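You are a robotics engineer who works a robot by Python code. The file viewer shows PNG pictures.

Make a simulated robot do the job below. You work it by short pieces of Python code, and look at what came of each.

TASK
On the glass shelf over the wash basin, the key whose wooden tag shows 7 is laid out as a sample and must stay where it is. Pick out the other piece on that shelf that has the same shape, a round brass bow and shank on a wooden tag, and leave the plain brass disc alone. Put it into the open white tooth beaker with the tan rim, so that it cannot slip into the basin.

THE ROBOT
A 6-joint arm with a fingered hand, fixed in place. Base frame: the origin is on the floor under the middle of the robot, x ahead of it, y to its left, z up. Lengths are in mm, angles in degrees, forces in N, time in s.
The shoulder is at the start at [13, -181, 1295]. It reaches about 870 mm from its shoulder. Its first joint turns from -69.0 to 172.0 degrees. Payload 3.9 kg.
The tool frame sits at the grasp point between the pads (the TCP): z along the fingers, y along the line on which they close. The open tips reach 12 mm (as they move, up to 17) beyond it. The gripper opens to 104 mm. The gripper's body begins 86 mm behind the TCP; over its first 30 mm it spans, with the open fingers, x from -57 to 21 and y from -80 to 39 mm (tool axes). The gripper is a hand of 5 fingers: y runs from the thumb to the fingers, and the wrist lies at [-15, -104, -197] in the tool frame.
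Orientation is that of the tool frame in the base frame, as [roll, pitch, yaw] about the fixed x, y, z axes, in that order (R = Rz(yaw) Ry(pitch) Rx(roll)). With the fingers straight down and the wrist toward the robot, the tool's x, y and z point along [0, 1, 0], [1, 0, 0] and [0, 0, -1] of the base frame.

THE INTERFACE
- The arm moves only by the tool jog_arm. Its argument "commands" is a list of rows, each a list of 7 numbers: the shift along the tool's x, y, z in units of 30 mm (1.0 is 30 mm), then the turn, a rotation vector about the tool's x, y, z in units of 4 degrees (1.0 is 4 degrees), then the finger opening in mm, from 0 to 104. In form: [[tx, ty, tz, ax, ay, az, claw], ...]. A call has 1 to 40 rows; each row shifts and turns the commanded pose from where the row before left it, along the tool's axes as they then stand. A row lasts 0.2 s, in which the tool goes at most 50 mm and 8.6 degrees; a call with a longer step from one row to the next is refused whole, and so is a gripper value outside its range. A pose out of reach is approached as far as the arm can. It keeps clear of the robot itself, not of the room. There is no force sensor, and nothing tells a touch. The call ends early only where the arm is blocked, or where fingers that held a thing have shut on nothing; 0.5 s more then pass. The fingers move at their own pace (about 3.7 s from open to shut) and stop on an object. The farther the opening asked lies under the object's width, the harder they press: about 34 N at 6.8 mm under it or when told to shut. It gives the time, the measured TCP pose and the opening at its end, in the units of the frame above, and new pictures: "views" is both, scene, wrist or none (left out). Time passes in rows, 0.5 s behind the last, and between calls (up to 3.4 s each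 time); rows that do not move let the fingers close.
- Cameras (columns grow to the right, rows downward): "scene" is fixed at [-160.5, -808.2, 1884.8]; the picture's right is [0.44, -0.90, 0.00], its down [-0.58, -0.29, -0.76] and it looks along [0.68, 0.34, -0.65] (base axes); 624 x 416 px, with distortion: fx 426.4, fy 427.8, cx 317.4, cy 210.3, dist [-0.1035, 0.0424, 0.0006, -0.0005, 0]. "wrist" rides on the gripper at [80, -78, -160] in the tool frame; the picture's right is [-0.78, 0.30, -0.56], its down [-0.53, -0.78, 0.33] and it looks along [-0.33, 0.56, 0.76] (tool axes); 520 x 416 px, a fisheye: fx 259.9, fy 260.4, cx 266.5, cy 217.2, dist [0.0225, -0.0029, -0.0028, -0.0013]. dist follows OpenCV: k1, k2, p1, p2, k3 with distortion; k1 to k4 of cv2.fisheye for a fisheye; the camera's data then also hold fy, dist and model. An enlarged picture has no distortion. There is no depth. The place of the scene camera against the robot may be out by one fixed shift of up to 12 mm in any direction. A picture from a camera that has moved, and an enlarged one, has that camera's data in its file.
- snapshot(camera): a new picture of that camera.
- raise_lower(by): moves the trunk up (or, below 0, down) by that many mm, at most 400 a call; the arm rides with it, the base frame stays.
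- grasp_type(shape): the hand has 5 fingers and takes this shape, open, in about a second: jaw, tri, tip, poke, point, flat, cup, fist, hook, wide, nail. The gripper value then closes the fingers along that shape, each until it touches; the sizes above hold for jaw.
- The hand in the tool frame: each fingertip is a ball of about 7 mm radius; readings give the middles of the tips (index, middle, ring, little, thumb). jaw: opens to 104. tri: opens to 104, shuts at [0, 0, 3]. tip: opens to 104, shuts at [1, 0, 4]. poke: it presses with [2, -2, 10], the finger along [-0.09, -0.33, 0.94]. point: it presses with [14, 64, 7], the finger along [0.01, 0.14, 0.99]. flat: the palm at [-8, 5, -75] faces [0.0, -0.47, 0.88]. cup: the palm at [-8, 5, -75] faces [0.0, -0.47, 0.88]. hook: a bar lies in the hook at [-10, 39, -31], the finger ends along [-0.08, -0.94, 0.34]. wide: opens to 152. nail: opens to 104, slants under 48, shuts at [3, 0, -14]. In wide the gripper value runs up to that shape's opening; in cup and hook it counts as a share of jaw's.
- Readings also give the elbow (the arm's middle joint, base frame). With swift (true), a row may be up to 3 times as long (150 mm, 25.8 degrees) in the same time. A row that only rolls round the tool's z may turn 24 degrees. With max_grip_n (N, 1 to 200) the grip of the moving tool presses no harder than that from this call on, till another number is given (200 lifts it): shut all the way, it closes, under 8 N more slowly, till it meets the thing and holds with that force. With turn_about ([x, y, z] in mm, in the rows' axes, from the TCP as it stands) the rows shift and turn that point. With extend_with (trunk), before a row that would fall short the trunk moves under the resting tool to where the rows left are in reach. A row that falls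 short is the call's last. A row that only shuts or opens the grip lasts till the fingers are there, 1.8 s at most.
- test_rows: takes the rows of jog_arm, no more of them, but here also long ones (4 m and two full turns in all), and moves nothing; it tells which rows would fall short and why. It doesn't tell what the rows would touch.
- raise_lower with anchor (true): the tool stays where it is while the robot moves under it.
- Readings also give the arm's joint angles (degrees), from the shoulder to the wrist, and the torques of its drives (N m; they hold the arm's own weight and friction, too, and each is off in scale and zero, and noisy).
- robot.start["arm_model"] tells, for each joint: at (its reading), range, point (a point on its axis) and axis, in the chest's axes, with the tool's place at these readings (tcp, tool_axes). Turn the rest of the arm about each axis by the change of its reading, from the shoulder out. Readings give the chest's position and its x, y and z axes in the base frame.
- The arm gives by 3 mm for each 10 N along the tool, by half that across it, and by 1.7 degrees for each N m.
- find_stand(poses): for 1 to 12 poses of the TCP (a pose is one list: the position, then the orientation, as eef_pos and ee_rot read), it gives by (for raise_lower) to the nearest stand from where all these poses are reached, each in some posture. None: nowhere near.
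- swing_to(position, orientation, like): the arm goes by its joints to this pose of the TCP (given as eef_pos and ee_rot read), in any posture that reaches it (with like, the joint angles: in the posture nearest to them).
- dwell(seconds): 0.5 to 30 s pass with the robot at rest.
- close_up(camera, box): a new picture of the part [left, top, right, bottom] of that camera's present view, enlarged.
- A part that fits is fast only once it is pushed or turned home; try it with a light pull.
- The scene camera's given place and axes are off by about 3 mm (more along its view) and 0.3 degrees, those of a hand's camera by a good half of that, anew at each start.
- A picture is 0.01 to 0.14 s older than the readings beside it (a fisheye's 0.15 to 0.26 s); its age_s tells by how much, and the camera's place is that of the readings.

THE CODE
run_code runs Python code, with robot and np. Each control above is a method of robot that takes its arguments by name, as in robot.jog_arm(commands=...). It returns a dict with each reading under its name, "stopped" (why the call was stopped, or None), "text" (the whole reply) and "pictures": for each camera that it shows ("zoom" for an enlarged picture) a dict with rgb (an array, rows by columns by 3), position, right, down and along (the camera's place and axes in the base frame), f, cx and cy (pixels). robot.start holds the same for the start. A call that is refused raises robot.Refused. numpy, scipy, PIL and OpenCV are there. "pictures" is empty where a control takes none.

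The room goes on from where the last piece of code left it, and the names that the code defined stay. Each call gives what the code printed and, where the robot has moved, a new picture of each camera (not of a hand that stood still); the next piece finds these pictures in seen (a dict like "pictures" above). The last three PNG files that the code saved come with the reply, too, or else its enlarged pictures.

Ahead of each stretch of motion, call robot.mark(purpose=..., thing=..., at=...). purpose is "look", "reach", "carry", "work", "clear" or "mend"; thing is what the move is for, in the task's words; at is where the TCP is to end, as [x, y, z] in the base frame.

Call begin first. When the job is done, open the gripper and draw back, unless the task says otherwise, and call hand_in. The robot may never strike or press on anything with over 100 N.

Request:
begin()

```text
The code runs in /workdir/runs/start0.
t: 0.0
eef_pos: [294.5, -414.8, 1471.7]
ee_rot: [179.9, 0.0, 89.9]
gripper_width: 103.5
shape: jaw
fingertips: [[5.6, 58.5, 3.5], [-11.0, 58.6, 3.5], [-28.8, 58.4, -0.2], [-43.4, 57.3, -19.2], [0.2, -59.0, 1.7]]
joint angles: [30.2, 142.7, 0.0, 101.7, 141.1, -73.4, 7.3]
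joint torques: [1.78, 10.53, 0.16, -3.29, -1.23, 0.78, -0.01]
elbow: [-87.9, -382.9, 1541.8]
trunk travel left (down, up): [-398.0, 60.0]
chest position: [-27.3, -5.3, 1294.1]
chest axes: [[1.0, 0.0, -0.0098], [0.0, 1.0, 0.0035], [0.0098, -0.0035, 0.9999]]
at 0 s; pictures: scene, wrist
```

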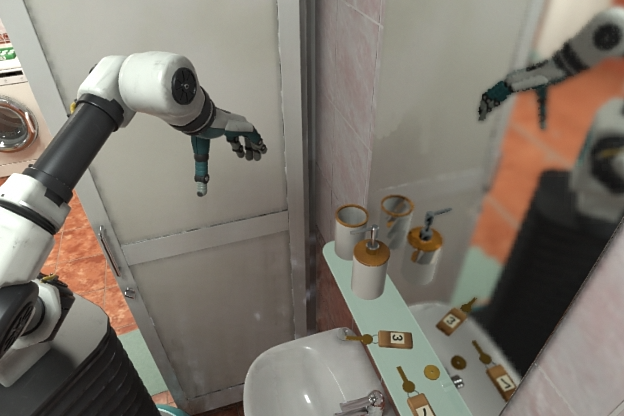

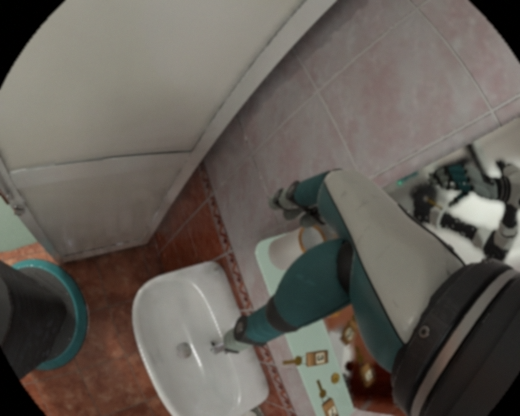

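```python
import numpy as np, cv2
from PIL import Image
print(robot.start.keys())
print(robot.start['arm_model'])
for k,p in robot.start['pictures'].items():
    print(k,{a:b for a,b in p.items() if a!='rgb'})
z1=robot.close_up(camera='scene',box=[330,300,480,416])['pictures']['zoom']
z2=robot.close_up(camera='scene',box=[310,190,460,310])['pictures']['zoom']
z3=robot.close_up(camera='wrist',box=[270,330,370,416])['pictures']['zoom']
for p in (z1,z2,z3): print(p['rgb'].shape,{a:b for a,b in p.items() if a!='rgb'})
```

```text
dict_keys(['stopped', 'text', 't', 'eef_pos', 'ee_rot', 'gripper_width', 'shape', 'fingertips', 'joint angles', 'joint torques', 'elbow', 'trunk travel left (down, up)', 'chest position', 'chest axes', 'pictures', 'arm_model'])
{'at': [30.19, 142.73, 0.0, 101.66, 141.08, -73.37, 7.26], 'range': [[-66.0, 170.0], [-23.0, 147.0], [0.0, 0.0], [2.0, 144.0], [-164.0, 164.0], [-115.0, 115.0], [-172.0, 172.0]], 'point': [[41.0, -107.1, 1.4], [41.0, -176.8, 1.7], [1.3, -236.7, 70.2], [-65.4, -376.4, 245.1], [18.1, -382.0, 302.5], [215.4, -417.8, 380.3], [249.0, -418.0, 336.7]], 'axis': [[0.0, -1.0, 0.0035], [-0.8648, -0.0017, -0.5021], [0.0, 0.0, 0.0], [-0.3041, 0.7976, 0.5209], [0.9277, 0.1235, 0.3523], [0.1004, -0.9915, 0.0832], [0.6101, -0.0047, -0.7923]], 'slides': [False, False, False, False, False, False, False], 'tcp': [321.9, -403.9, 184.0], 'tool_axes': [[-0.0003, 1.0, -0.0061], [0.9999, 0.0004, 0.0104], [0.0104, -0.0061, -0.9999]]}
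scene {'position': array([-160.5, -808.2, 1884.8]), 'right': array([ 0.4417, -0.8972,  0.    ]), 'down': array([-0.5804, -0.2858, -0.7626]), 'along': array([ 0.6841,  0.3368, -0.6469]), 'f': 426.4, 'cx': 317.4, 'cy': 210.3, 'fy': 427.8, 'dist': array([-0.1035,  0.0424,  0.0006, -0.0005,  0.    ]), 'model': 'radial', 'age_s': 0.047}
wrist {'position': array([ 218.2, -334.2, 1632.6]), 'right': array([ 0.2958, -0.776 ,  0.5571]), 'down': array([-0.776 , -0.5353, -0.3337]), 'along': array([ 0.5572, -0.3336, -0.7604]), 'f': 259.9, 'cx': 266.5, 'cy': 217.2, 'fy': 260.4, 'dist': array([ 0.0225, -0.0029, -0.0028, -0.0013]), 'model': 'fisheye', 'age_s': 0.178}
(414, 624, 3) {'position': array([-160.5, -808.2, 1884.8]), 'right': array([ 0.4417, -0.8972,  0.    ]), 'down': array([-0.5804, -0.2858, -0.7626]), 'along': array([ 0.6841,  0.3368, -0.6469]), 'f': 1440.9, 'cx': 5.6, 'cy': -303.4, 'age_s': 0.047}
(414, 624, 3) {'position': array([-160.5, -808.2, 1884.8]), 'right': array([ 0.4417, -0.8972,  0.    ]), 'down': array([-0.5804, -0.2858, -0.7626]), 'along': array([ 0.6841,  0.3368, -0.6469]), 'f': 1452.2, 'cx': 77.7, 'cy': 69.9, 'age_s': 0.047}
(520, 520, 3) {'position': array([ 218.2, -334.2, 1632.6]), 'right': array([ 0.2958, -0.776 ,  0.5571]), 'down': array([-0.776 , -0.5353, -0.3337]), 'along': array([ 0.5572, -0.3336, -0.7604]), 'f': 948.2, 'cx': 3.6, 'cy': -436.7, 'age_s': 0.178}
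at 0 s; pictures: 002_zoom.png, 003_zoom.png, 004_zoom.png
```

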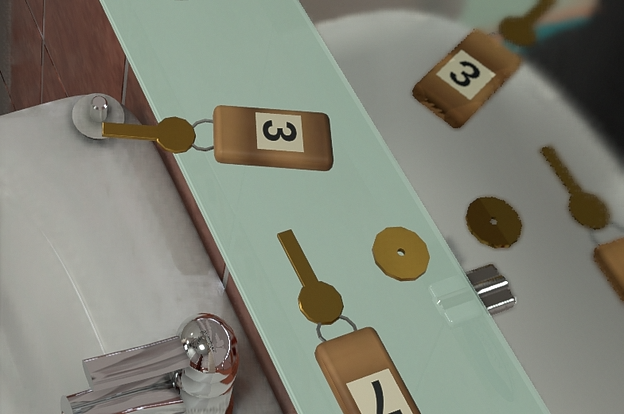

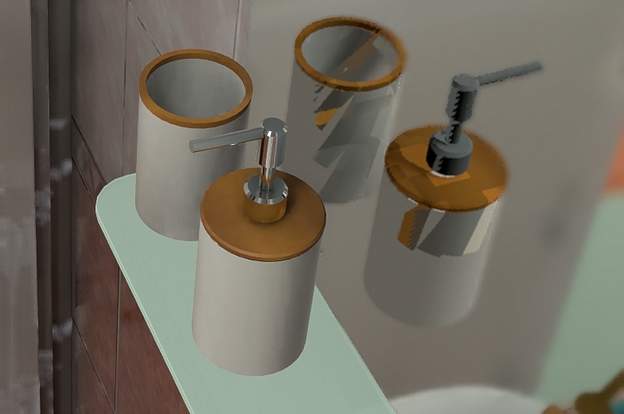

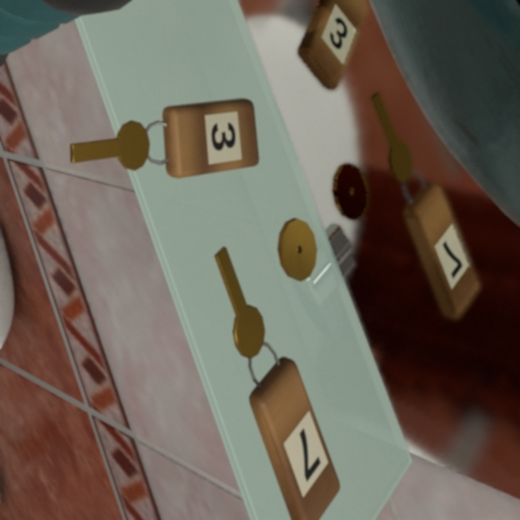

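```python
def ray(p,u,v):
    if 'dist' in p and p.get('model')=='fisheye':
        K=np.array([[p['f'],0,p['cx']],[0,p['fy'],p['cy']],[0,0,1]])
        x,y=cv2.fisheye.undistortPoints(np.array([[[u,v]]],float),K,np.array(p['dist']))[0,0]
    elif 'dist' in p:
        K=np.array([[p['f'],0,p['cx']],[0,p['fy'],p['cy']],[0,0,1]])
        x,y=cv2.undistortPoints(np.array([[[u,v]]],float),K,np.array(p['dist']))[0,0]
    else:
        x=(u-p['cx'])/p['f'];y=(v-p['cy'])/p['f']
    d=p['right']*x+p['down']*y+p['along']
    return np.array(p['position'],float),d/np.linalg.norm(d)
def tri(*obs):
    A=np.zeros((3,3));b=np.zeros(3);rs=[ray(*o) for o in obs]
    for o,d in rs:
        M=np.eye(3)-np.outer(d,d);A+=M;b+=M@o
    X=np.linalg.solve(A,b)
    return X.round(1),[round(float(np.linalg.norm(np.cross(X-o,d))),1) for o,d in rs]
def onz(p,u,v,z):
    o,d=ray(p,u,v);return (o+d*(z-o[2])/d[2]).round(1)
def proj(p,X):
    X=np.atleast_2d(np.array(X,float))-p['position']
    C=np.stack([X@p['right'],X@p['down'],X@p['along']],1)
    if 'dist' in p:
        K=np.array([[p['f'],0,p['cx']],[0,p['fy'],p['cy']],[0,0,1]])
        if p.get('model')=='fisheye':
            return cv2.fisheye.projectPoints(C[None],np.zeros(3),np.zeros(3),K,np.array(p['dist']))[0][0]
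        return cv2.projectPoints(C,np.zeros(3),np.zeros(3),K,np.array(p['dist']))[0][:,0]
    return np.stack([C[:,0]/C[:,2]*p['f']+p['cx'],C[:,1]/C[:,2]*p['f']+p['cy']],1)
print('3',tri((z1,279,131),(z3,223,137)))
print('disc',tri((z1,401,252),(z3,299,249)))
print('bow3',tri((z1,176,133),(z3,133,145)))
print('tip3',tri((z1,103,129),(z3,71,153)))
print('bow7',tri((z1,321,301),(z3,249,331)))
print('tip7',tri((z1,284,232),(z3,221,250)))
a1=robot.close_up(camera='scene',box=[335,310,425,370])['pictures']['zoom']
a2=robot.close_up(camera='wrist',box=[278,335,338,385])['pictures']['zoom']
a3=robot.close_up(camera='wrist',box=[245,205,345,305])['pictures']['zoom']
```

```text
3 (array([ 293.4, -747.9, 1218.3]), [2.8, 2.8])
disc (array([ 260.6, -823.4, 1209.1]), [3.1, 3.1])
bow3 (array([ 273.9, -698.1, 1209. ]), [2.6, 2.6])
tip3 (array([ 259.5, -662. , 1208.2]), [2.8, 2.8])
bow7 (array([ 218.5, -795. , 1208.3]), [2.9, 2.9])
tip7 (array([ 245.9, -767.8, 1208.2]), [3.4, 3.4])
at 0 s; pictures: 005_zoom.png, 006_zoom.png, 007_zoom.png
```

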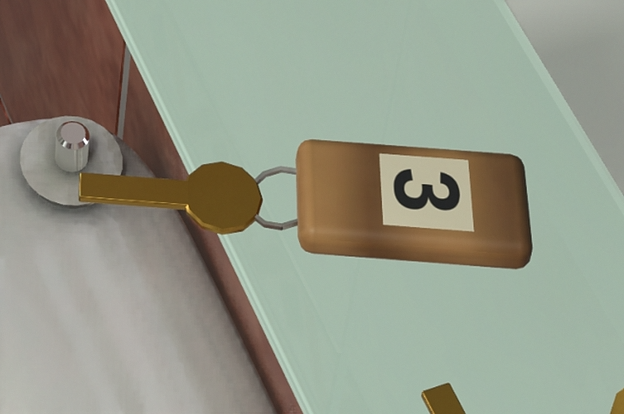

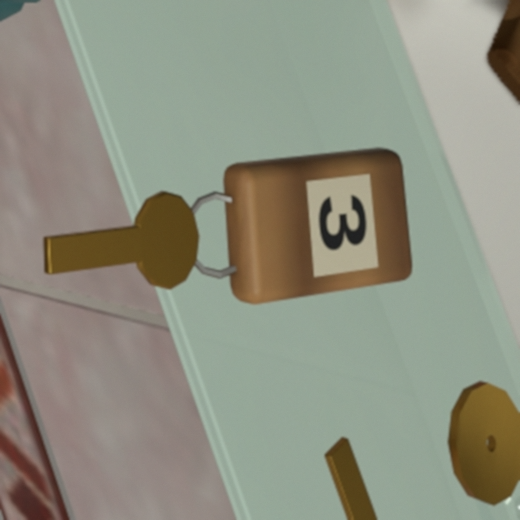

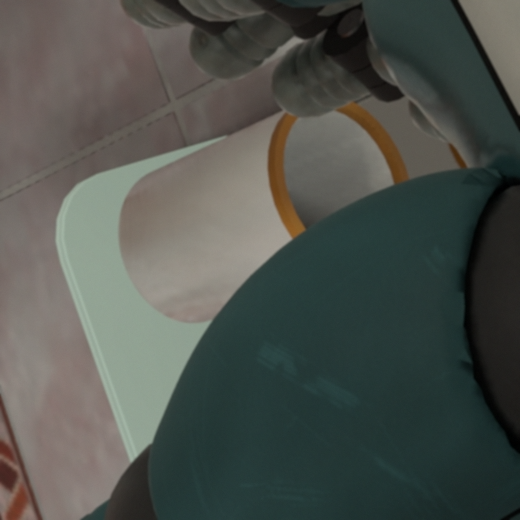

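```python
Z=1205
print('front edge scene',onz(z1,100,0,Z),onz(z1,298,413,Z),onz(z2,100,225,Z))
print('front edge wrist',onz(z3,78,20,Z),onz(z3,251,519,Z),onz(a3,58,250,Z))
print('back edge scene',onz(z1,298,0,Z),onz(z1,545,413,Z),onz(z2,317,288,Z))
print('back edge wrist',onz(z3,240,0,Z),onz(z3,411,460,Z))
print('tag corners scene',[onz(a1,u,v,1214) for u,v in [(299,140),(523,152),(533,262),(299,247)]])
print('tag corners wrist',[onz(a2,u,v,1214) for u,v in [(236,162),(400,147),(413,279),(247,304)]])
for s,w in zip([(379,154),(468,160),(474,232),(383,225)],[(306,181),(370,174),(379,267),(314,277)]):
    print(tri((a1,*s),(a2,*w)))
# beaker
for z in (1295,1305,1315):
    print(z,'rim scene',[onz(z2,u,v,z) for u,v in [(139,86),(253,90),(196,49),(196,124)]])
    print('   wrist',[onz(a3,u,v,z) for u,v in [(273,165),(300,232),(408,178),(360,105),(290,115)]])
print('beaker base',[onz(z2,u,v,Z) for u,v in [(136,205),(150,229),(185,240)]],[onz(a3,u,v,Z) for u,v in [(119,230),(140,295),(190,323),(140,180)]])
print('disp base',[onz(z2,u,v,Z) for u,v in [(192,335),(215,367),(250,376),(290,365),(306,345)]])
```

```text
front edge scene [ 336.9 -624.8 1205. ] [ 160.9 -799.8 1205. ] [ 426.5 -535.2 1205. ]
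front edge wrist [ 318.9 -652.1 1205. ] [ 151.8 -817.6 1205. ] [ 439.1 -530.3 1205. ]
back edge scene [ 388.  -728.6 1205. ] [ 211.1 -901.7 1205. ] [ 437.4 -677.8 1205. ]
back edge wrist [ 369.1 -760.9 1205. ] [ 192.9 -933.9 1205. ]
tag corners scene [array([ 292.8, -710.6, 1214. ]), array([ 316.3, -767. , 1214. ]), array([ 284.7, -779. , 1214. ]), array([ 261.6, -721.9, 1214. ])]
tag corners wrist [array([ 299.1, -713.8, 1214. ]), array([ 321.3, -772.1, 1214. ]), array([ 291.7, -783.7, 1214. ]), array([ 269.5, -726. , 1214. ])]
(array([ 299. , -733.1, 1217.8]), [3.0, 3.0])
(array([ 307.7, -755.4, 1218.1]), [3.0, 3.0])
(array([ 287.4, -763.6, 1217.9]), [3.1, 3.1])
(array([ 278.6, -741.2, 1217.8]), [3.0, 3.0])
1295 rim scene [array([ 466.2, -542. , 1295. ]), array([ 493.8, -606.8, 1295. ]), array([ 515.1, -559.8, 1295. ]), array([ 449.5, -587.2, 1295. ])]
   wrist [array([ 469. , -559.2, 1295. ]), array([ 450.8, -578.3, 1295. ]), array([ 502.2, -623.1, 1295. ]), array([ 518.4, -591.7, 1295. ]), array([ 493.1, -560.7, 1295. ])]
1305 rim scene [array([ 455.5, -546.5, 1305. ]), array([ 482.7, -610.2, 1305. ]), array([ 503.6, -564. , 1305. ]), array([ 439.2, -590.9, 1305. ])]
   wrist [array([ 461.6, -552.5, 1305. ]), array([ 443.9, -571.1, 1305. ]), array([ 493.7, -614.5, 1305. ]), array([ 509.5, -584.1, 1305. ]), array([ 485., -554., 1305.])]
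1315 rim scene [array([ 444.9, -551.1, 1315. ]), array([ 471.6, -613.6, 1315. ]), array([ 492.2, -568.2, 1315. ]), array([ 428.8, -594.7, 1315. ])]
   wrist [array([ 454.1, -545.9, 1315. ]), array([ 437. , -563.8, 1315. ]), array([ 485.3, -606. , 1315. ]), array([ 500.6, -576.4, 1315. ]), array([ 476.9, -547.3, 1315. ])]
beaker base [array([ 453. , -548.5, 1205. ]), array([ 437.5, -565.5, 1205. ]), array([ 438.5, -589.3, 1205. ])] [array([ 462. , -553.5, 1205. ]), array([ 441.3, -572.6, 1205. ]), array([ 442.4, -599.8, 1205. ]), array([ 488.5, -555.3, 1205. ])]
disp base [array([ 369.5, -623.1, 1205. ]), array([ 353.5, -644.4, 1205. ]), array([ 356.4, -665. , 1205. ]), array([ 374.2, -683.1, 1205. ]), array([ 392.4, -686.6, 1205. ])]
at 0 s; pictures: none, as the robot has not moved
```

```python
w=np.array([1,-1,0])/2**.5; s_=np.array([1,1,0])/2**.5
for nm,p,a,b,z in [('disc s',z1,(401,252),(494,221),1209),('disc w',z3,(299,249),(351,191),1209),('3 s',z1,(279,131),(466,74),1218),('3 w',z3,(223,137),(339,34),1218),('tip7 s',z1,(284,232),(546,149),1208.3),('7 w',z3,(307,453),(452,256),1218)]:
    A=onz(p,*a,z);B=onz(p,*b,z);print(nm,A,B,'mid w',round((A+B)@w/2,1),'dir',np.degrees(np.arctan2(*(B-A)[[1,0]])).round(1),'dist',np.linalg.norm(A-B).round(1)/2)
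h1=robot.close_up(camera='scene',box=[160,90,290,205])['pictures']['zoom']
h2=robot.close_up(camera='wrist',box=[200,140,460,380])['pictures']['zoom']
h3=robot.close_up(camera='wrist',box=[400,140,520,260])['pictures']['zoom']
```

```text
disc s [ 257.3 -822.3 1209. ] [ 294.6 -860.3 1209. ] mid w 790.0 dir -45.5 dist 26.6
disc w [ 263.3 -826.5 1209. ] [ 301.  -864.1 1209. ] mid w 797.2 dir -44.9 dist 26.6
3 s [ 290.4 -747.1 1218. ] [ 369.7 -827.7 1218. ] mid w 790.2 dir -45.5 dist 56.55
3 w [ 295.9 -750.6 1218. ] [ 375.5 -831.2 1218. ] mid w 796.6 dir -45.4 dist 56.65
tip7 s [ 242.2 -766.6 1208.3] [ 349.  -876.5 1208.3] mid w 789.9 dir -45.8 dist 76.6
7 w [ 182.9 -836.3 1218. ] [ 291.1 -945.2 1218. ] mid w 797.4 dir -45.2 dist 76.75
at 0 s; pictures: 008_zoom.png, 009_zoom.png, 010_zoom.png
```

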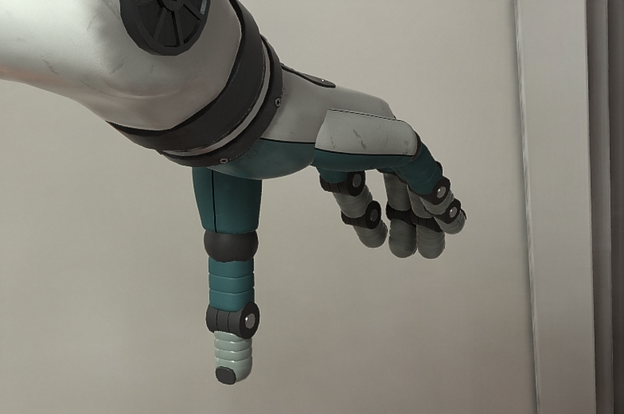

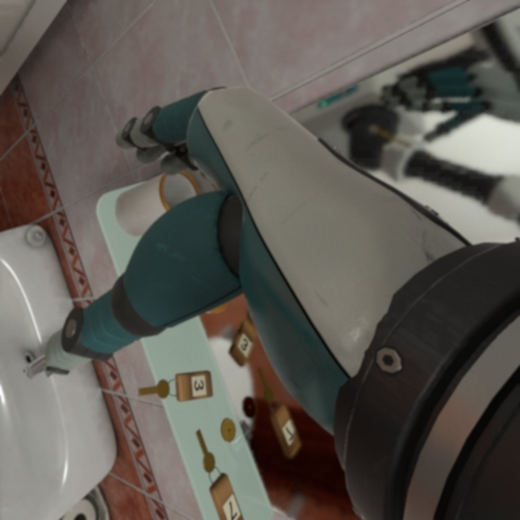

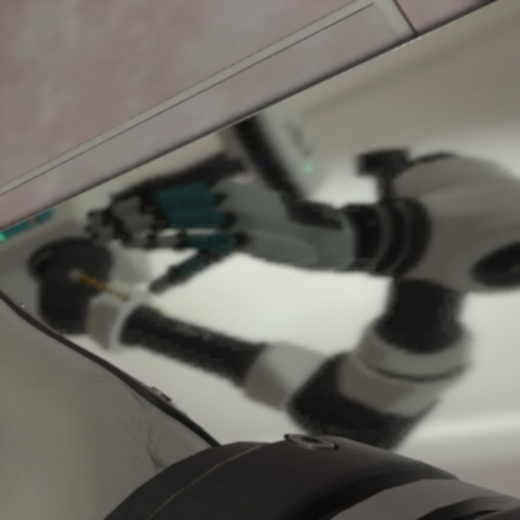

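```python
from scipy.spatial.transform import Rotation as Rot
from scipy.optimize import least_squares
S=robot.start
def pose(r): return np.array(r['eef_pos'],float),Rot.from_euler('xyz',r['ee_rot'],degrees=True).as_matrix()
P0,R0=pose(S)
tips=np.array(S['fingertips'])@R0.T+P0
h4=robot.close_up(camera='scene',box=[180,130,285,200])['pictures']['zoom']
im=cv2.resize(h4['rgb'].copy(),None,fx=2,fy=2,interpolation=cv2.INTER_CUBIC)
for t,uv in zip(tips,proj(h4,tips)):
    rr=7*h4['f']/((t-h4['position'])@h4['along'])
    cv2.circle(im,tuple(int(round(2*c+.5)) for c in uv),int(2*rr),(255,0,0),1)
    print(uv,rr)
Image.fromarray(im).save('cal.png')
im=cv2.resize(h2['rgb'].copy(),None,fx=2,fy=2,interpolation=cv2.INTER_CUBIC)
for t,uv in zip(tips,proj(h2,tips)):
    rr=7*h2['f']/((t-h2['position'])@h2['along'])
    cv2.circle(im,tuple(int(round(2*c+.5)) for c in uv),int(2*rr),(255,0,0),1)
Image.fromarray(im).save('cal2.png')
AM=S['arm_model']
CP=np.array(S['chest position']);CA=np.array(S['chest axes']).T
def fk(q,dz=0,full=False):
    R=np.eye(3);t=np.zeros(3);pts=[]
    for i in range(7):
        ax=np.array(AM['axis'][i]);p=np.array(AM['point'][i])
        pts.append(CA@(R@p+t)+CP+[0,0,dz])
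        if np.linalg.norm(ax)<.5: continue
        Ri=Rot.from_rotvec(ax/np.linalg.norm(ax)*np.radians(q[i]-AM['at'][i])).as_matrix()
        t=t+R@(p-Ri@p);R=R@Ri
    P=CA@(R@np.array(AM['tcp'])+t)+CP+[0,0,dz]
    RR=CA@R@np.array(AM['tool_axes']).T
    return (P,RR,np.array(pts)) if full else (P,RR)
print(fk(AM['at'],full=True),R0)
```

```text
[381.03813376 162.64400167] 23.05869613255632
[427.37353084 175.95048263] 23.229204195656205
[476.18036529 180.58297471] 23.497261128329484
[511.09838342 140.10954187] 24.082236998409556
[152.70116524 377.61557554] 25.91300421560062
(array([ 296.4032 , -409.844  , 1473.51333]), array([[-3.59780000e-04,  1.00000192e+00,  6.00980000e-04],
       [ 1.00002135e+00,  3.63600000e-04, -2.60035000e-03],
       [-2.59645000e-03,  6.01340000e-04, -9.99923280e-01]]), array([[  13.71372, -112.4049 , 1294.72321],
       [  13.71666, -182.10595, 1294.77923],
       [ -25.31204, -242.2457 , 1363.45179],
       [ -90.29802, -382.55785, 1538.49901],
       [  -6.2355 , -388.35875, 1595.05537],
       [ 191.82694, -424.43105, 1670.78875],
       [ 224.99966, -424.47845, 1626.86313]])) [[ 1.74532837e-03  9.99996954e-01  1.74532571e-03]
 [ 9.99998477e-01 -1.74532571e-03 -3.04617110e-06]
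 [ 1.08420217e-19  1.74532837e-03 -9.99998477e-01]]
at 0 s; pictures: cal.png, cal2.png
```

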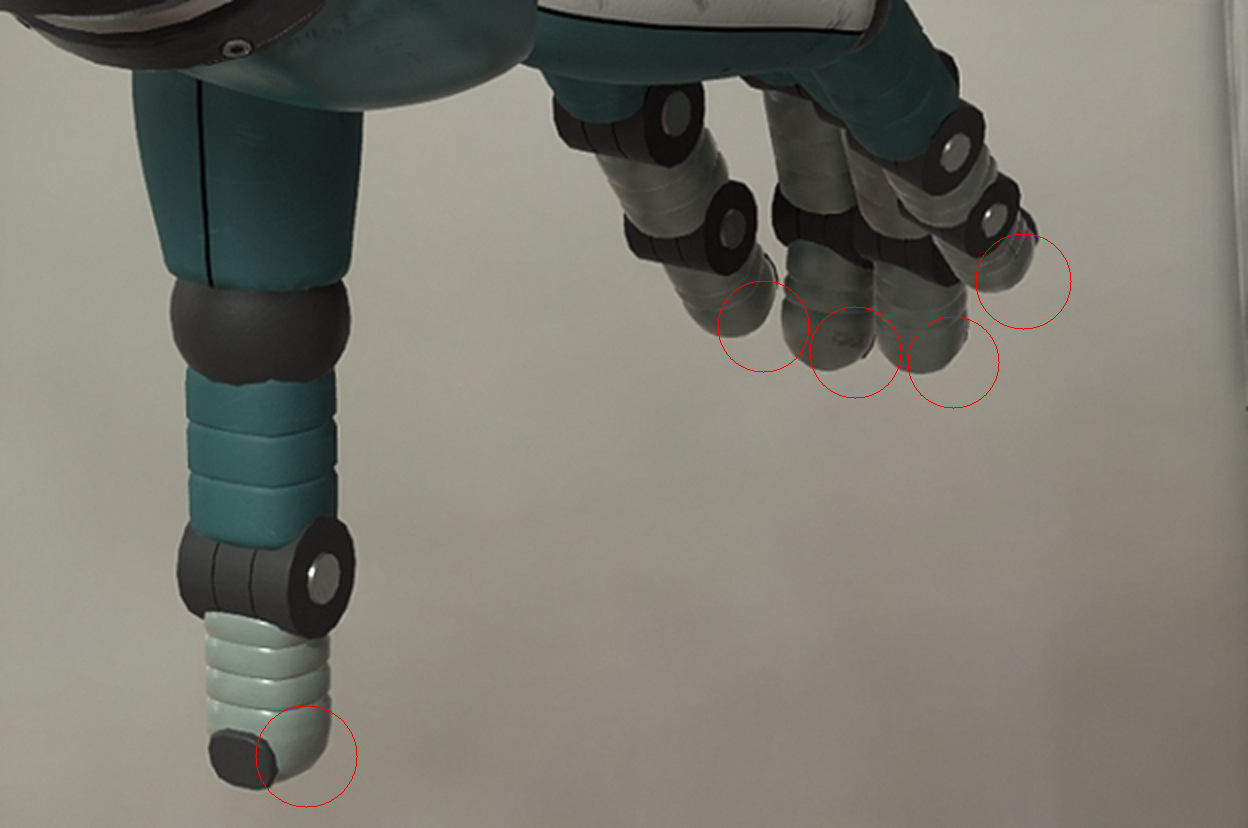

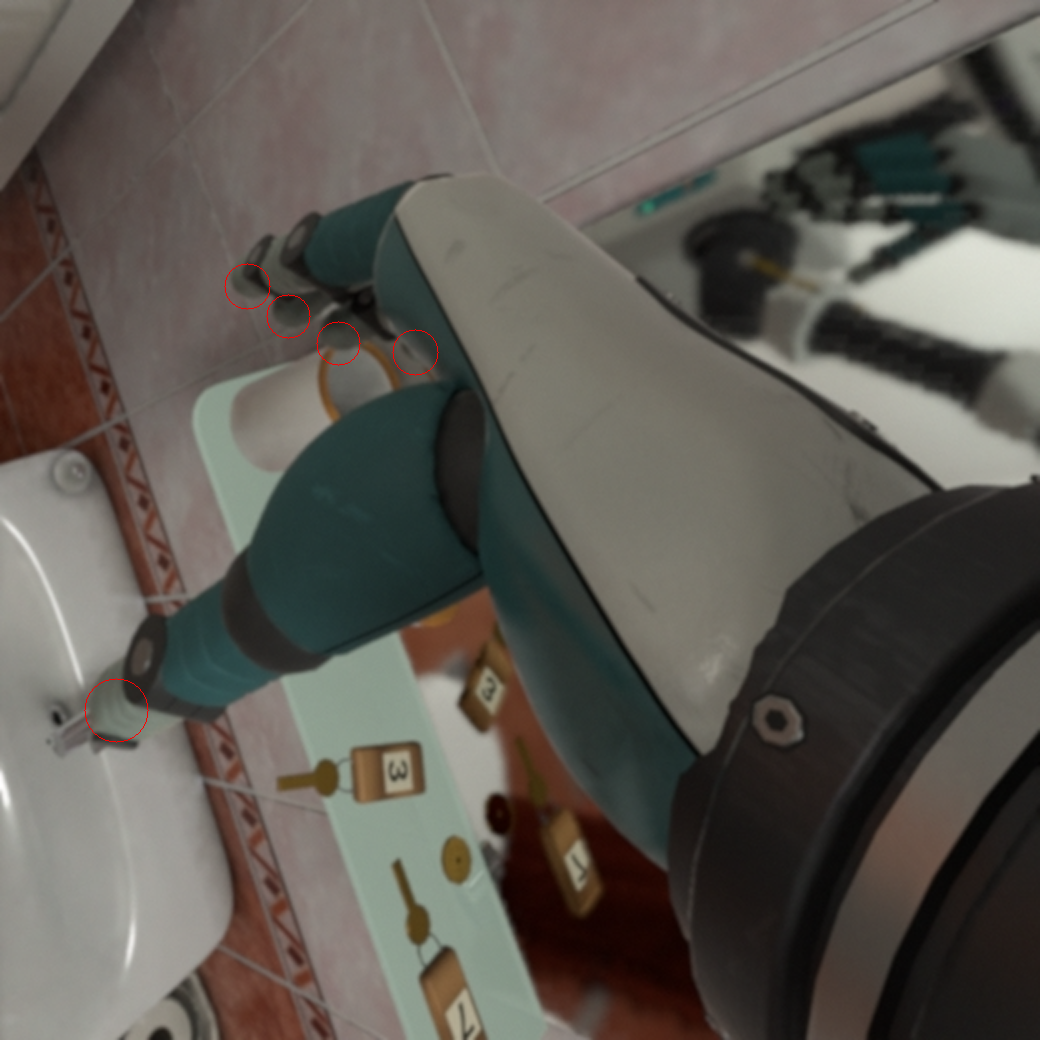

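```python
def sh(p,d): q=dict(p);q['position']=p['position']+d;return q
pairs=[((z1,401,252),(z3,299,249)),((z1,176,133),(z3,133,145)),((z1,103,129),(z3,71,153)),((z1,321,301),(z3,249,331)),((z1,284,232),(z3,221,250))]+[((a1,*s),(a2,*w_)) for s,w_ in zip([(379,154),(468,160),(474,232),(383,225)],[(306,181),(370,174),(379,267),(314,277)])]
for al in (-8,-4,0,4,8):
    d=5*z1['right']+5*z1['down']+al*z1['along']
    print(al,d.round(1),[tri((sh(a[0],d),*a[1:]),b) for a,b in (pairs[0],pairs[2],pairs[5])])
idx=[0,1,3,4,5,6]
lo=np.array([AM['range'][i][0] for i in idx]);hi=np.array([AM['range'][i][1] for i in idx])
def ik(P,R,q0,dz=0):
    def f(x):
        q=np.zeros(7);q[idx]=x;p,r=fk(q,dz)
        return np.r_[p-P,300*Rot.from_matrix(R.T@r).as_rotvec()]
    s=least_squares(f,np.clip(np.array(q0)[idx],lo+.01,hi-.01),bounds=(lo,hi))
    q=np.zeros(7);q[idx]=s.x;return q,np.linalg.norm(s.fun)
k=np.array([-0.366,0.93,0]);k/=np.linalg.norm(k)
def Rg(th):
    z=np.array([0,0,-1.]);R=np.stack([k,np.cross(z,k),z],1)
    return R@Rot.from_euler('y',-th,degrees=True).as_matrix()
def Rp(a,th=0):
    z=np.array([np.cos(np.radians(a)),np.sin(np.radians(a)),0]);x=np.array([0,0,-1.])
    return np.stack([x,np.cross(z,x),z],1)@Rot.from_euler('y',-th,degrees=True).as_matrix()
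rng=np.random.default_rng(0)
def allik(P,R,dz=0,n=25):
    out=[]
    for i in range(n):
        q0=np.zeros(7);q0[idx]=rng.uniform(lo,hi)
        if i==0:q0=np.array(AM['at'])
        q,e=ik(P,R,q0,dz)
        if e<1 and not any(np.abs(q-o).max()<2 for o in out): out.append(q)
    return out
for th in (0,15,30):
    print('grasp',th,Rg(th)[:,2].round(2))
    for q in allik(np.array([293,-745,1215]),Rg(th)): print('   ',q.round(0),fk(q,full=True)[2][[3,5]].round(0).tolist())
for a in (-45,-60,-75,-90):
    print('place',a)
    for q in allik(np.array([472,-582,1340]),Rp(a,0)): print('   ',q.round(0),fk(q,full=True)[2][[3,5]].round(0).tolist())
```

```text
-8 [-6.2 -8.6  1.4] [(array([ 261. , -832.4, 1200.9]), [3.7, 3.7]), (array([ 260.1, -668.6, 1199.4]), [3.2, 3.2]), (array([ 300.2, -740.7, 1209.4]), [3.6, 3.6])]
-4 [-3.4 -7.3 -1.2] [(array([ 261. , -830.9, 1202.4]), [3.5, 3.5]), (array([ 260.2, -667.9, 1200.5]), [2.9, 2.9]), (array([ 300.1, -739.8, 1210.6]), [3.4, 3.4])]
0 [-0.7 -5.9 -3.8] [(array([ 261. , -829.4, 1203.8]), [3.3, 3.3]), (array([ 260.3, -667.3, 1201.6]), [2.6, 2.6]), (array([ 300.1, -738.8, 1211.8]), [3.2, 3.2])]
4 [ 2.  -4.6 -6.4] [(array([ 261.1, -827.9, 1205.3]), [3.1, 3.1]), (array([ 260.5, -666.6, 1202.7]), [2.3, 2.3]), (array([ 300. , -737.8, 1212.9]), [3.0, 3.0])]
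8 [ 4.8 -3.2 -9. ] [(array([ 261.1, -826.4, 1206.7]), [2.9, 2.9]), (array([ 260.6, -666. , 1203.8]), [2.0, 2.0]), (array([ 300. , -736.8, 1214.1]), [2.8, 2.8])]
grasp 0 [ 0.  0. -1.]
grasp 15 [ 0.09 -0.24 -0.97]
grasp 30 [ 0.18 -0.47 -0.87]
place -45
place -60
place -75
place -90
    [-15. 114.   0. 113.  10. -78.  24.] [[78.0, -486.0, 1414.0], [368.0, -385.0, 1355.0]]
    [ 36.  39.   0. 106. -24. -75. -50.] [[188.0, -392.0, 1105.0], [368.0, -385.0, 1355.0]]
    [ -16.  140.    0.  105. -147.   67. -150.] [[114.0, -397.0, 1528.0], [368.0, -385.0, 1355.0]]
at 0 s; pictures: none, as the robot has not moved
```

```python
def eul(R): return Rot.from_matrix(R).as_euler('xyz',degrees=True)
for dz in (-50,-100,-150,-200):
    print('== dz',dz)
    for th in (5,10,15,20,30):
        print(' grasp',th,[q.round(0).tolist() for q in allik(np.array([293,-748,1212]),Rg(th),dz,8)])
    for a in (-45,-60,-75,-90):
        print(' place',a,[q.round(0).tolist() for q in allik(np.array([472,-582,1340]),Rp(a,15),dz,8)])
for th in (0,10,15,20):
    r=robot.find_stand(poses=[[293,-748,1212,*eul(Rg(th))],[472,-582,1340,*eul(Rp(-70,5))]])
    print(th,r['text'])
```

```text
== dz -50
 grasp 5 []
 grasp 10 [[1.0, 110.0, 0.0, 42.0, 134.0, -82.0, -70.0], [-15.0, 105.0, 0.0, 17.0, -34.0, 89.0, 89.0], [102.0, 76.0, 0.0, 19.0, -152.0, 106.0, 88.0]]
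 grasp 15 []
 grasp 20 []
 grasp 30 []
 place -45 []
 place -60 []
 place -75 []
 place -90 [[-16.0, 113.0, 0.0, 111.0, -2.0, -79.0, 18.0], [36.0, 41.0, 0.0, 105.0, -31.0, -65.0, -54.0]]
== dz -100
 grasp 5 []
 grasp 10 []
 grasp 15 [[5.0, 113.0, 0.0, 44.0, 131.0, -82.0, -68.0], [102.0, 65.0, 0.0, 39.0, 28.0, -115.0, -76.0], [110.0, 73.0, 0.0, 24.0, -159.0, 108.0, 88.0], [-7.0, 108.0, 0.0, 19.0, -40.0, 89.0, 90.0]]
 grasp 20 [[30.0, 102.0, 0.0, 59.0, 104.0, -85.0, -59.0], [77.0, 75.0, 0.0, 57.0, 56.0, -111.0, -64.0]]
 grasp 30 []
 place -45 []
 place -60 []
 place -75 [[9.0, 90.0, 0.0, 112.0, -6.0, -58.0, -11.0], [31.0, 61.0, 0.0, 112.0, -6.0, -61.0, -47.0]]
 place -90 [[-10.0, 117.0, 0.0, 110.0, 4.0, -76.0, 14.0], [46.0, 38.0, 0.0, 103.0, -28.0, -66.0, -64.0], [-11.0, 142.0, 0.0, 103.0, -153.0, 68.0, -160.0]]
== dz -150
 grasp 5 []
 grasp 10 []
 grasp 15 []
 grasp 20 [[4.0, 118.0, 0.0, 42.0, 134.0, -81.0, -70.0], [-7.0, 112.0, 0.0, 17.0, -39.0, 89.0, 89.0], [118.0, 59.0, 0.0, 32.0, 12.0, -112.0, -82.0]]
 grasp 30 [[41.0, 100.0, 0.0, 67.0, 93.0, -86.0, -57.0], [28.0, 104.0, 0.0, 40.0, -73.0, 82.0, 97.0]]
 place -45 []
 place -60 []
 place -75 [[8.0, 102.0, 0.0, 110.0, 2.0, -57.0, -5.0], [48.0, 51.0, 0.0, 109.0, -3.0, -66.0, -66.0]]
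 place -90 [[-6.0, 122.0, 0.0, 107.0, 11.0, -72.0, 12.0], [57.0, 34.0, 0.0, 99.0, -27.0, -67.0, -73.0], [-7.0, 145.0, 0.0, 98.0, -148.0, 62.0, -166.0]]
== dz -200
 grasp 5 []
 grasp 10 []
 grasp 15 []
 grasp 20 []
 grasp 30 [[16.0, 118.0, 0.0, 53.0, 122.0, -76.0, -66.0], [8.0, 114.0, 0.0, 28.0, -51.0, 82.0, 91.0], [116.0, 58.0, 0.0, 43.0, 13.0, -114.0, -84.0]]
 place -45 []
 place -60 [[26.0, 93.0, 0.0, 108.0, 20.0, -41.0, -31.0], [50.0, 65.0, 0.0, 109.0, 24.0, -58.0, -66.0], [53.0, 82.0, 0.0, 94.0, -134.0, 47.0, 105.0]]
 place -75 [[8.0, 113.0, 0.0, 106.0, 10.0, -53.0, -1.0], [62.0, 43.0, 0.0, 104.0, -2.0, -70.0, -79.0]]
 place -90 [[-4.0, 128.0, 0.0, 103.0, 18.0, -67.0, 10.0]]
0 by: None
10 by: None
15 by: None
20 by: None
at 0 s; pictures: scene, wrist
```

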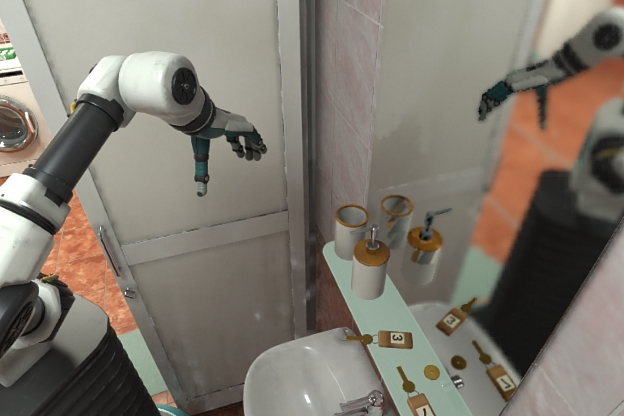

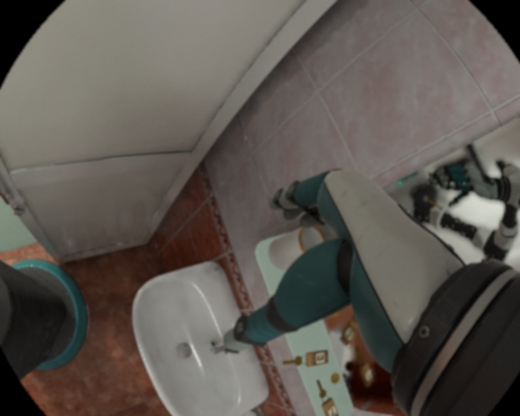

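```python
im=np.full((800,800,3),255,np.uint8)
for q2 in np.arange(-23,147.1,2):
    for q4 in np.arange(2,144.1,2):
        W=fk([30,q2,0,q4,0,0,0],full=True)[2][5]
        rho=np.hypot(W[0]-13.7,W[2]-1294.7)
        cv2.circle(im,(int(rho),int(-W[1]-50)),2,(255,0,0) if q2>85 else (0,0,255),-1)
for g in range(0,800,100):
    cv2.line(im,(g,0),(g,800),(0,0,0));cv2.line(im,(0,g+50),(800,g+50),(0,0,0))
    cv2.putText(im,str(g),(g+2,12),0,.4,(0,0,0));cv2.putText(im,str(-g-100),(2,g+48),0,.4,(0,0,0))
Image.fromarray(im).save('ws.png')
for th in (0,5,10,15,20,25,30):
    r=robot.find_stand(poses=[[295,-748,1212,*eul(Rg(th))]])
    print('g',th,r['text'])
for a in (-45,-60,-70,-80,-90,-100):
  for th in (0,15):
    r=robot.find_stand(poses=[[472,-582,1345,*eul(Rp(a,th))]])
    print('p',a,th,r['text'])
```

```text
g 0 by: None
g 5 by: None
g 10 by: None
g 15 by: None
g 20 by: -100.0
g 25 by: -100.0
g 30 by: None
solution.py:74: UserWarning: Gimbal lock detected. Setting third angle to zero since it is not possible to uniquely determine all angles.
p -45 0 by: -200.0
p -45 15 by: -300.0
p -60 0 by: -200.0
p -60 15 by: -300.0
p -70 0 by: -100.0
p -70 15 by: -200.0
p -80 0 by: 0.0
p -80 15 by: 0.0
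p -90 0 by: 0.0
p -90 15 by: 0.0
p -100 0 by: 0.0
p -100 15 by: 0.0
at 0 s; pictures: scene, wrist, ws.png
```

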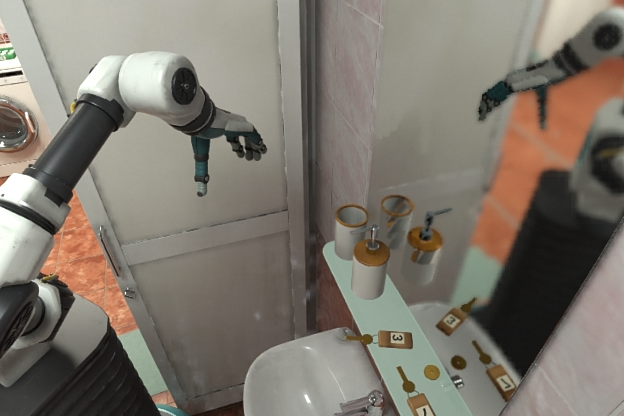

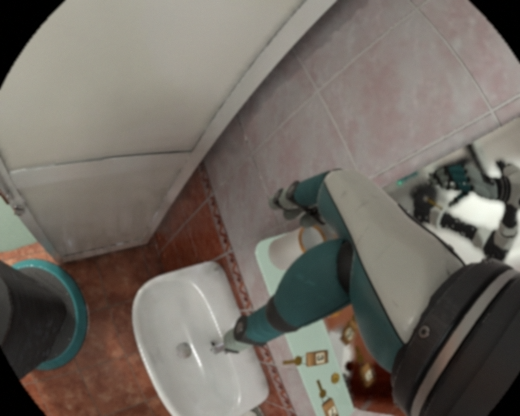

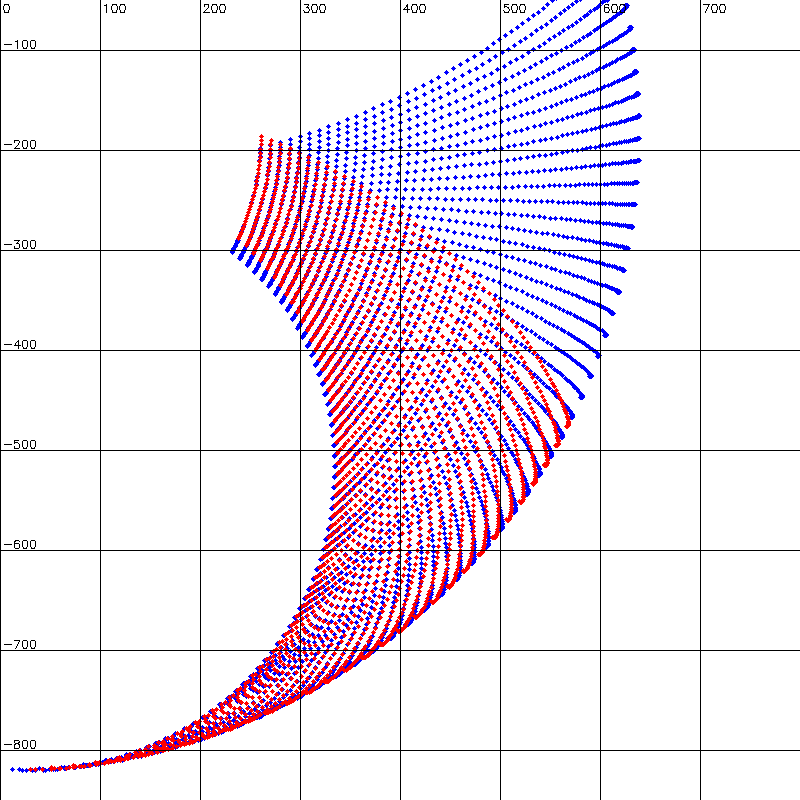

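```python
dS=np.array([4.8,-3.2,-9.])
ZS=1202
wn=np.array([np.cos(np.radians(-45.3)),np.sin(np.radians(-45.3)),0])
z1c=sh(z1,dS);z2c=sh(z2,dS)
A=onz(z1c,401,252,ZS+3);B=onz(z1c,494,221,ZS+3);WM=(A+B)@wn/2;print('mirror',WM)
def mir(p):
    M=np.eye(3)-2*np.outer(wn,wn);q=dict(p)
    q['position']=M@p['position']+2*WM*wn
    for a in('right','down','along'):q[a]=M@p[a]
    return q
for nm,a,b in [('rim c',(196,87),(350,52)),('spout tip',(191,146),(540,66)),('pump top',(274,123),(463,79)),('lid c',(263,210),(446,165))]:
    print(nm,tri((z2c,*a),(mir(z2c),*b)))
def circ(pts):
    pts=np.array(pts)[:,:2]
    s=least_squares(lambda x:np.linalg.norm(pts-x[:2],axis=1)-x[2],[*pts.mean(0),30]);return s.x.round(1),np.abs(s.fun).max().round(1)
print('beaker base',circ([onz(z2c,u,v,ZS) for u,v in [(136,205),(150,229),(185,240)]]))
print('disp base',circ([onz(z2c,u,v,ZS) for u,v in [(192,335),(215,367),(250,376),(290,365),(306,345)]]))
for z in (1300,1305,1310): print(z,circ([onz(z2c,u,v,z) for u,v in [(139,86),(253,90),(196,49),(196,124)]]),circ([onz(a3,u,v,z) for u,v in [(273,165),(300,232),(408,178),(360,105),(290,115)]]))
b1=robot.close_up(camera='scene',box=[325,195,385,240])['pictures']['zoom']
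print(onz(z1c,279,131,ZS+12),onz(z3,223,137,ZS+12))
```

```text
mirror 795.3196555823292
rim c (array([ 467.7, -583.8, 1302.7]), [0.2, 0.2])
spout tip (array([ 354. , -625. , 1366.5]), [0.5, 0.5])
pump top (array([ 387.9, -657.1, 1368.1]), [0.0, 0.0])
lid c (array([ 386.7, -657.1, 1304.7]), [0.2, 0.2])
beaker base (array([ 465.5, -581.5,   30.4]), np.float64(0.0))
disp base (array([ 388. , -656.5,   34.2]), np.float64(0.7))
1300 (array([ 471.8, -582.2,   34.6]), np.float64(0.1)) (array([ 478.6, -589.6,   35. ]), np.float64(1.2))
1305 (array([ 466.4, -584.2,   34.3]), np.float64(0.1)) (array([ 474.6, -585.8,   34.5]), np.float64(1.2))
1310 (array([ 460.9, -586.2,   34. ]), np.float64(0.1)) (array([ 470.7, -581.9,   34. ]), np.float64(1.2))
[ 291.8 -750.7 1214. ] [ 296.6 -754.6 1214. ]
at 0 s; pictures: 037_zoom.png
```

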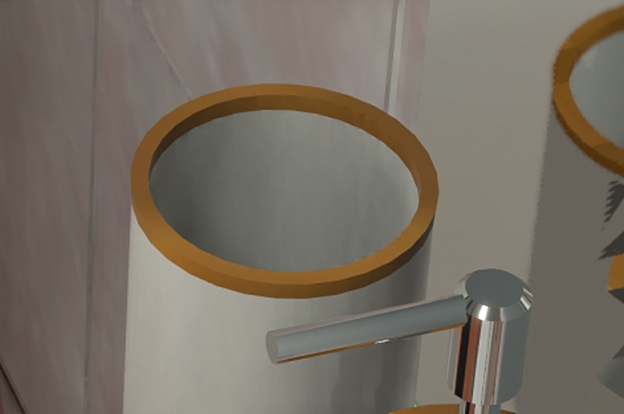

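```python
import warnings;warnings.filterwarnings('ignore')
def Rt(a,th):
    # tag down: key axis up, fingers th deg under the horizontal, heading a
    z=np.array([np.cos(np.radians(a)),np.sin(np.radians(a)),0]);x=np.array([0,0,1.])
    return np.stack([x,np.cross(z,x),z],1)@Rot.from_euler('y',-th,degrees=True).as_matrix()
G=np.array([287.,-732,1213])
for th in (25,30,35,40,45,50,55):
    ok=[dz for dz in range(0,-400,-25) if ik(G,Rg(th),[30,110,0,60,104,-85,-59],dz)[1]<1]
    print('g',th,ok[:1],ok[-1:],robot.find_stand(poses=[[*G,*eul(Rg(th))]])['text'])
for th in (30,45):
  for a in (30,15,0,-15,-30,-45):
    for z in (1325,1375):
        Pp=np.array([471.,-586,z])
        dz=-150 if th==30 else -250
        print('t',th,a,z,[q.round(0).tolist() for q in allik(Pp,Rt(a,th),dz,10) if q[5]<0],robot.find_stand(poses=[[*Pp,*eul(Rt(a,th))],[*G,*eul(Rg(th))]])['text'])
```

```text
g 25 [-150] [-225] by: None
g 30 [-175] [-250] by: -200.0
g 35 [-200] [-300] by: -200.0
g 40 [-200] [-325] by: -200.0
g 45 [-225] [-350] by: -300.0
g 50 [-250] [-375] by: -300.0
g 55 [-275] [-375] by: -300.0
t 30 30 1325 [[22.0, 113.0, 0.0, 88.0, 101.0, -46.0, 82.0], [74.0, 63.0, 0.0, 85.0, 52.0, -95.0, 70.0]] by: -200.0
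t 30 30 1375 [[12.0, 127.0, 0.0, 77.0, 125.0, -42.0, 71.0], [94.0, 50.0, 0.0, 73.0, 35.0, -103.0, 59.0]] by: -200.0
t 30 15 1325 [[24.0, 109.0, 0.0, 98.0, 74.0, -55.0, 111.0], [71.0, 58.0, 0.0, 93.0, 35.0, -99.0, 81.0]] by: -200.0
t 30 15 1375 [[16.0, 124.0, 0.0, 90.0, 90.0, -47.0, 107.0], [89.0, 47.0, 0.0, 82.0, 20.0, -104.0, 68.0]] by: -200.0
t 30 0 1325 [[18.0, 115.0, 0.0, 103.0, 62.0, -62.0, 133.0], [74.0, 48.0, 0.0, 94.0, 10.0, -105.0, 83.0]] by: -200.0
t 30 0 1375 [[13.0, 127.0, 0.0, 96.0, 75.0, -55.0, 130.0], [88.0, 40.0, 0.0, 83.0, -1.0, -105.0, 73.0]] by: -200.0
t 30 -15 1325 [[8.0, 126.0, 0.0, 104.0, 62.0, -69.0, 152.0], [77.0, 37.0, 0.0, 90.0, -15.0, -105.0, 83.0]] by: -200.0
t 30 -15 1375 [[6.0, 135.0, 0.0, 97.0, 72.0, -64.0, 148.0], [89.0, 32.0, 0.0, 80.0, -22.0, -103.0, 77.0]] by: -200.0
t 30 -30 1325 [[-2.0, 138.0, 0.0, 101.0, 69.0, -76.0, 166.0], [79.0, 29.0, 0.0, 82.0, -36.0, -103.0, 87.0]] by: -200.0
t 30 -30 1375 [[-2.0, 144.0, 0.0, 94.0, 77.0, -72.0, 160.0], [90.0, 26.0, 0.0, 72.0, -41.0, -100.0, 84.0]] by: -200.0
t 30 -45 1325 [[82.0, 24.0, 0.0, 70.0, -53.0, -102.0, 97.0]] by: -200.0
t 30 -45 1375 [] by: -200.0
t 45 30 1325 [[-11.0, 145.0, 0.0, 42.0, 152.0, -63.0, 47.0], [127.0, 34.0, 0.0, 33.0, -1.0, -100.0, 36.0]] by: None
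t 45 30 1375 [] by: None
t 45 15 1325 [[-3.0, 145.0, 0.0, 61.0, 128.0, -56.0, 76.0], [117.0, 32.0, 0.0, 46.0, -10.0, -103.0, 47.0]] by: None
t 45 15 1375 [] by: None
t 45 0 1325 [[113.0, 28.0, 0.0, 50.0, -24.0, -102.0, 57.0]] by: -300.0
t 45 0 1375 [[130.0, 24.0, 0.0, 24.0, -31.0, -92.0, 60.0]] by: None
t 45 -15 1325 [] by: -300.0
t 45 -15 1375 [] by: None
t 45 -30 1325 [[114.0, 21.0, 0.0, 37.0, -51.0, -99.0, 81.0]] by: None
t 45 -30 1375 [] by: None
t 45 -45 1325 [[121.0, 19.0, 0.0, 16.0, -63.0, -99.0, 100.0]] by: None
t 45 -45 1375 [] by: None
at 0 s; pictures: scene, wrist
```

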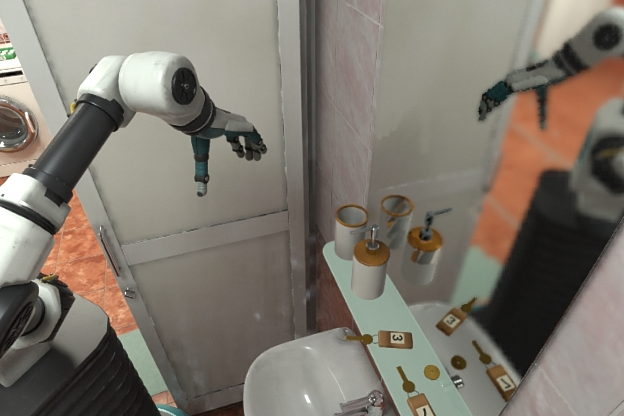

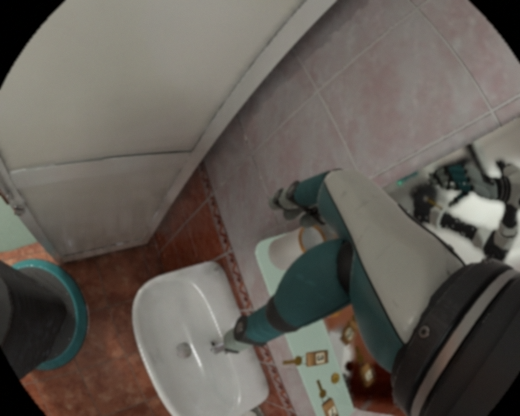

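```python
robot.mark(purpose='reach',thing='key with the wooden tag 3',at=[289,-736,1214])
r=robot.grasp_type(shape='tip');print(r['text'])
r=robot.raise_lower(by=-225);print(r['text'])
h1=robot.close_up(camera='scene',box=[160,170,300,300])['pictures']['zoom']
```

```text
t: 0.9
eef_pos: [294.4, -414.6, 1471.4]
ee_rot: [179.9, -0.1, 89.9]
gripper_width: 103.0
shape: tip
fingertips: [[0.8, 58.0, 3.3], [-9.2, -3.9, -42.1], [-25.6, -7.9, -49.5], [-36.9, -8.7, -55.5], [0.2, -59.0, 1.7]]
joint angles: [30.3, 142.6, 0.0, 101.8, 141.0, -73.3, 7.4]
joint torques: [1.81, 10.55, 0.03, -3.31, -1.29, 0.74, -0.03]
elbow: [-93.4, -378.9, 1538.4]
trunk travel left (down, up): [-398.0, 60.0]
chest position: [-27.4, -5.3, 1294.1]
chest axes: [[1.0, 0.0, -0.0097], [0.0, 1.0, 0.0035], [0.0097, -0.0035, 0.9999]]
t: 4.2
eef_pos: [294.8, -414.6, 1248.2]
ee_rot: [179.7, -0.2, 90.1]
gripper_width: 103.9
shape: tip
fingertips: [[0.9, 57.9, 2.2], [-9.5, -3.5, -46.5], [-25.8, -7.5, -54.8], [-36.0, -7.9, -62.4], [-0.5, -59.8, 2.3]]
joint angles: [50.7, 141.2, 0.0, 103.1, 140.7, -81.2, 8.2]
joint torques: [-0.98, 10.33, 0.17, -2.97, -1.01, 0.81, -0.07]
elbow: [-71.4, -388.6, 1275.8]
trunk travel left (down, up): [-173.0, 285.0]
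chest position: [25.2, -4.5, 1064.8]
chest axes: [[0.9779, 0.0007, -0.2091], [0.0001, 1.0, 0.0036], [0.2091, -0.0036, 0.9779]]
at 4 s; pictures: scene, wrist, 072_zoom.png
```

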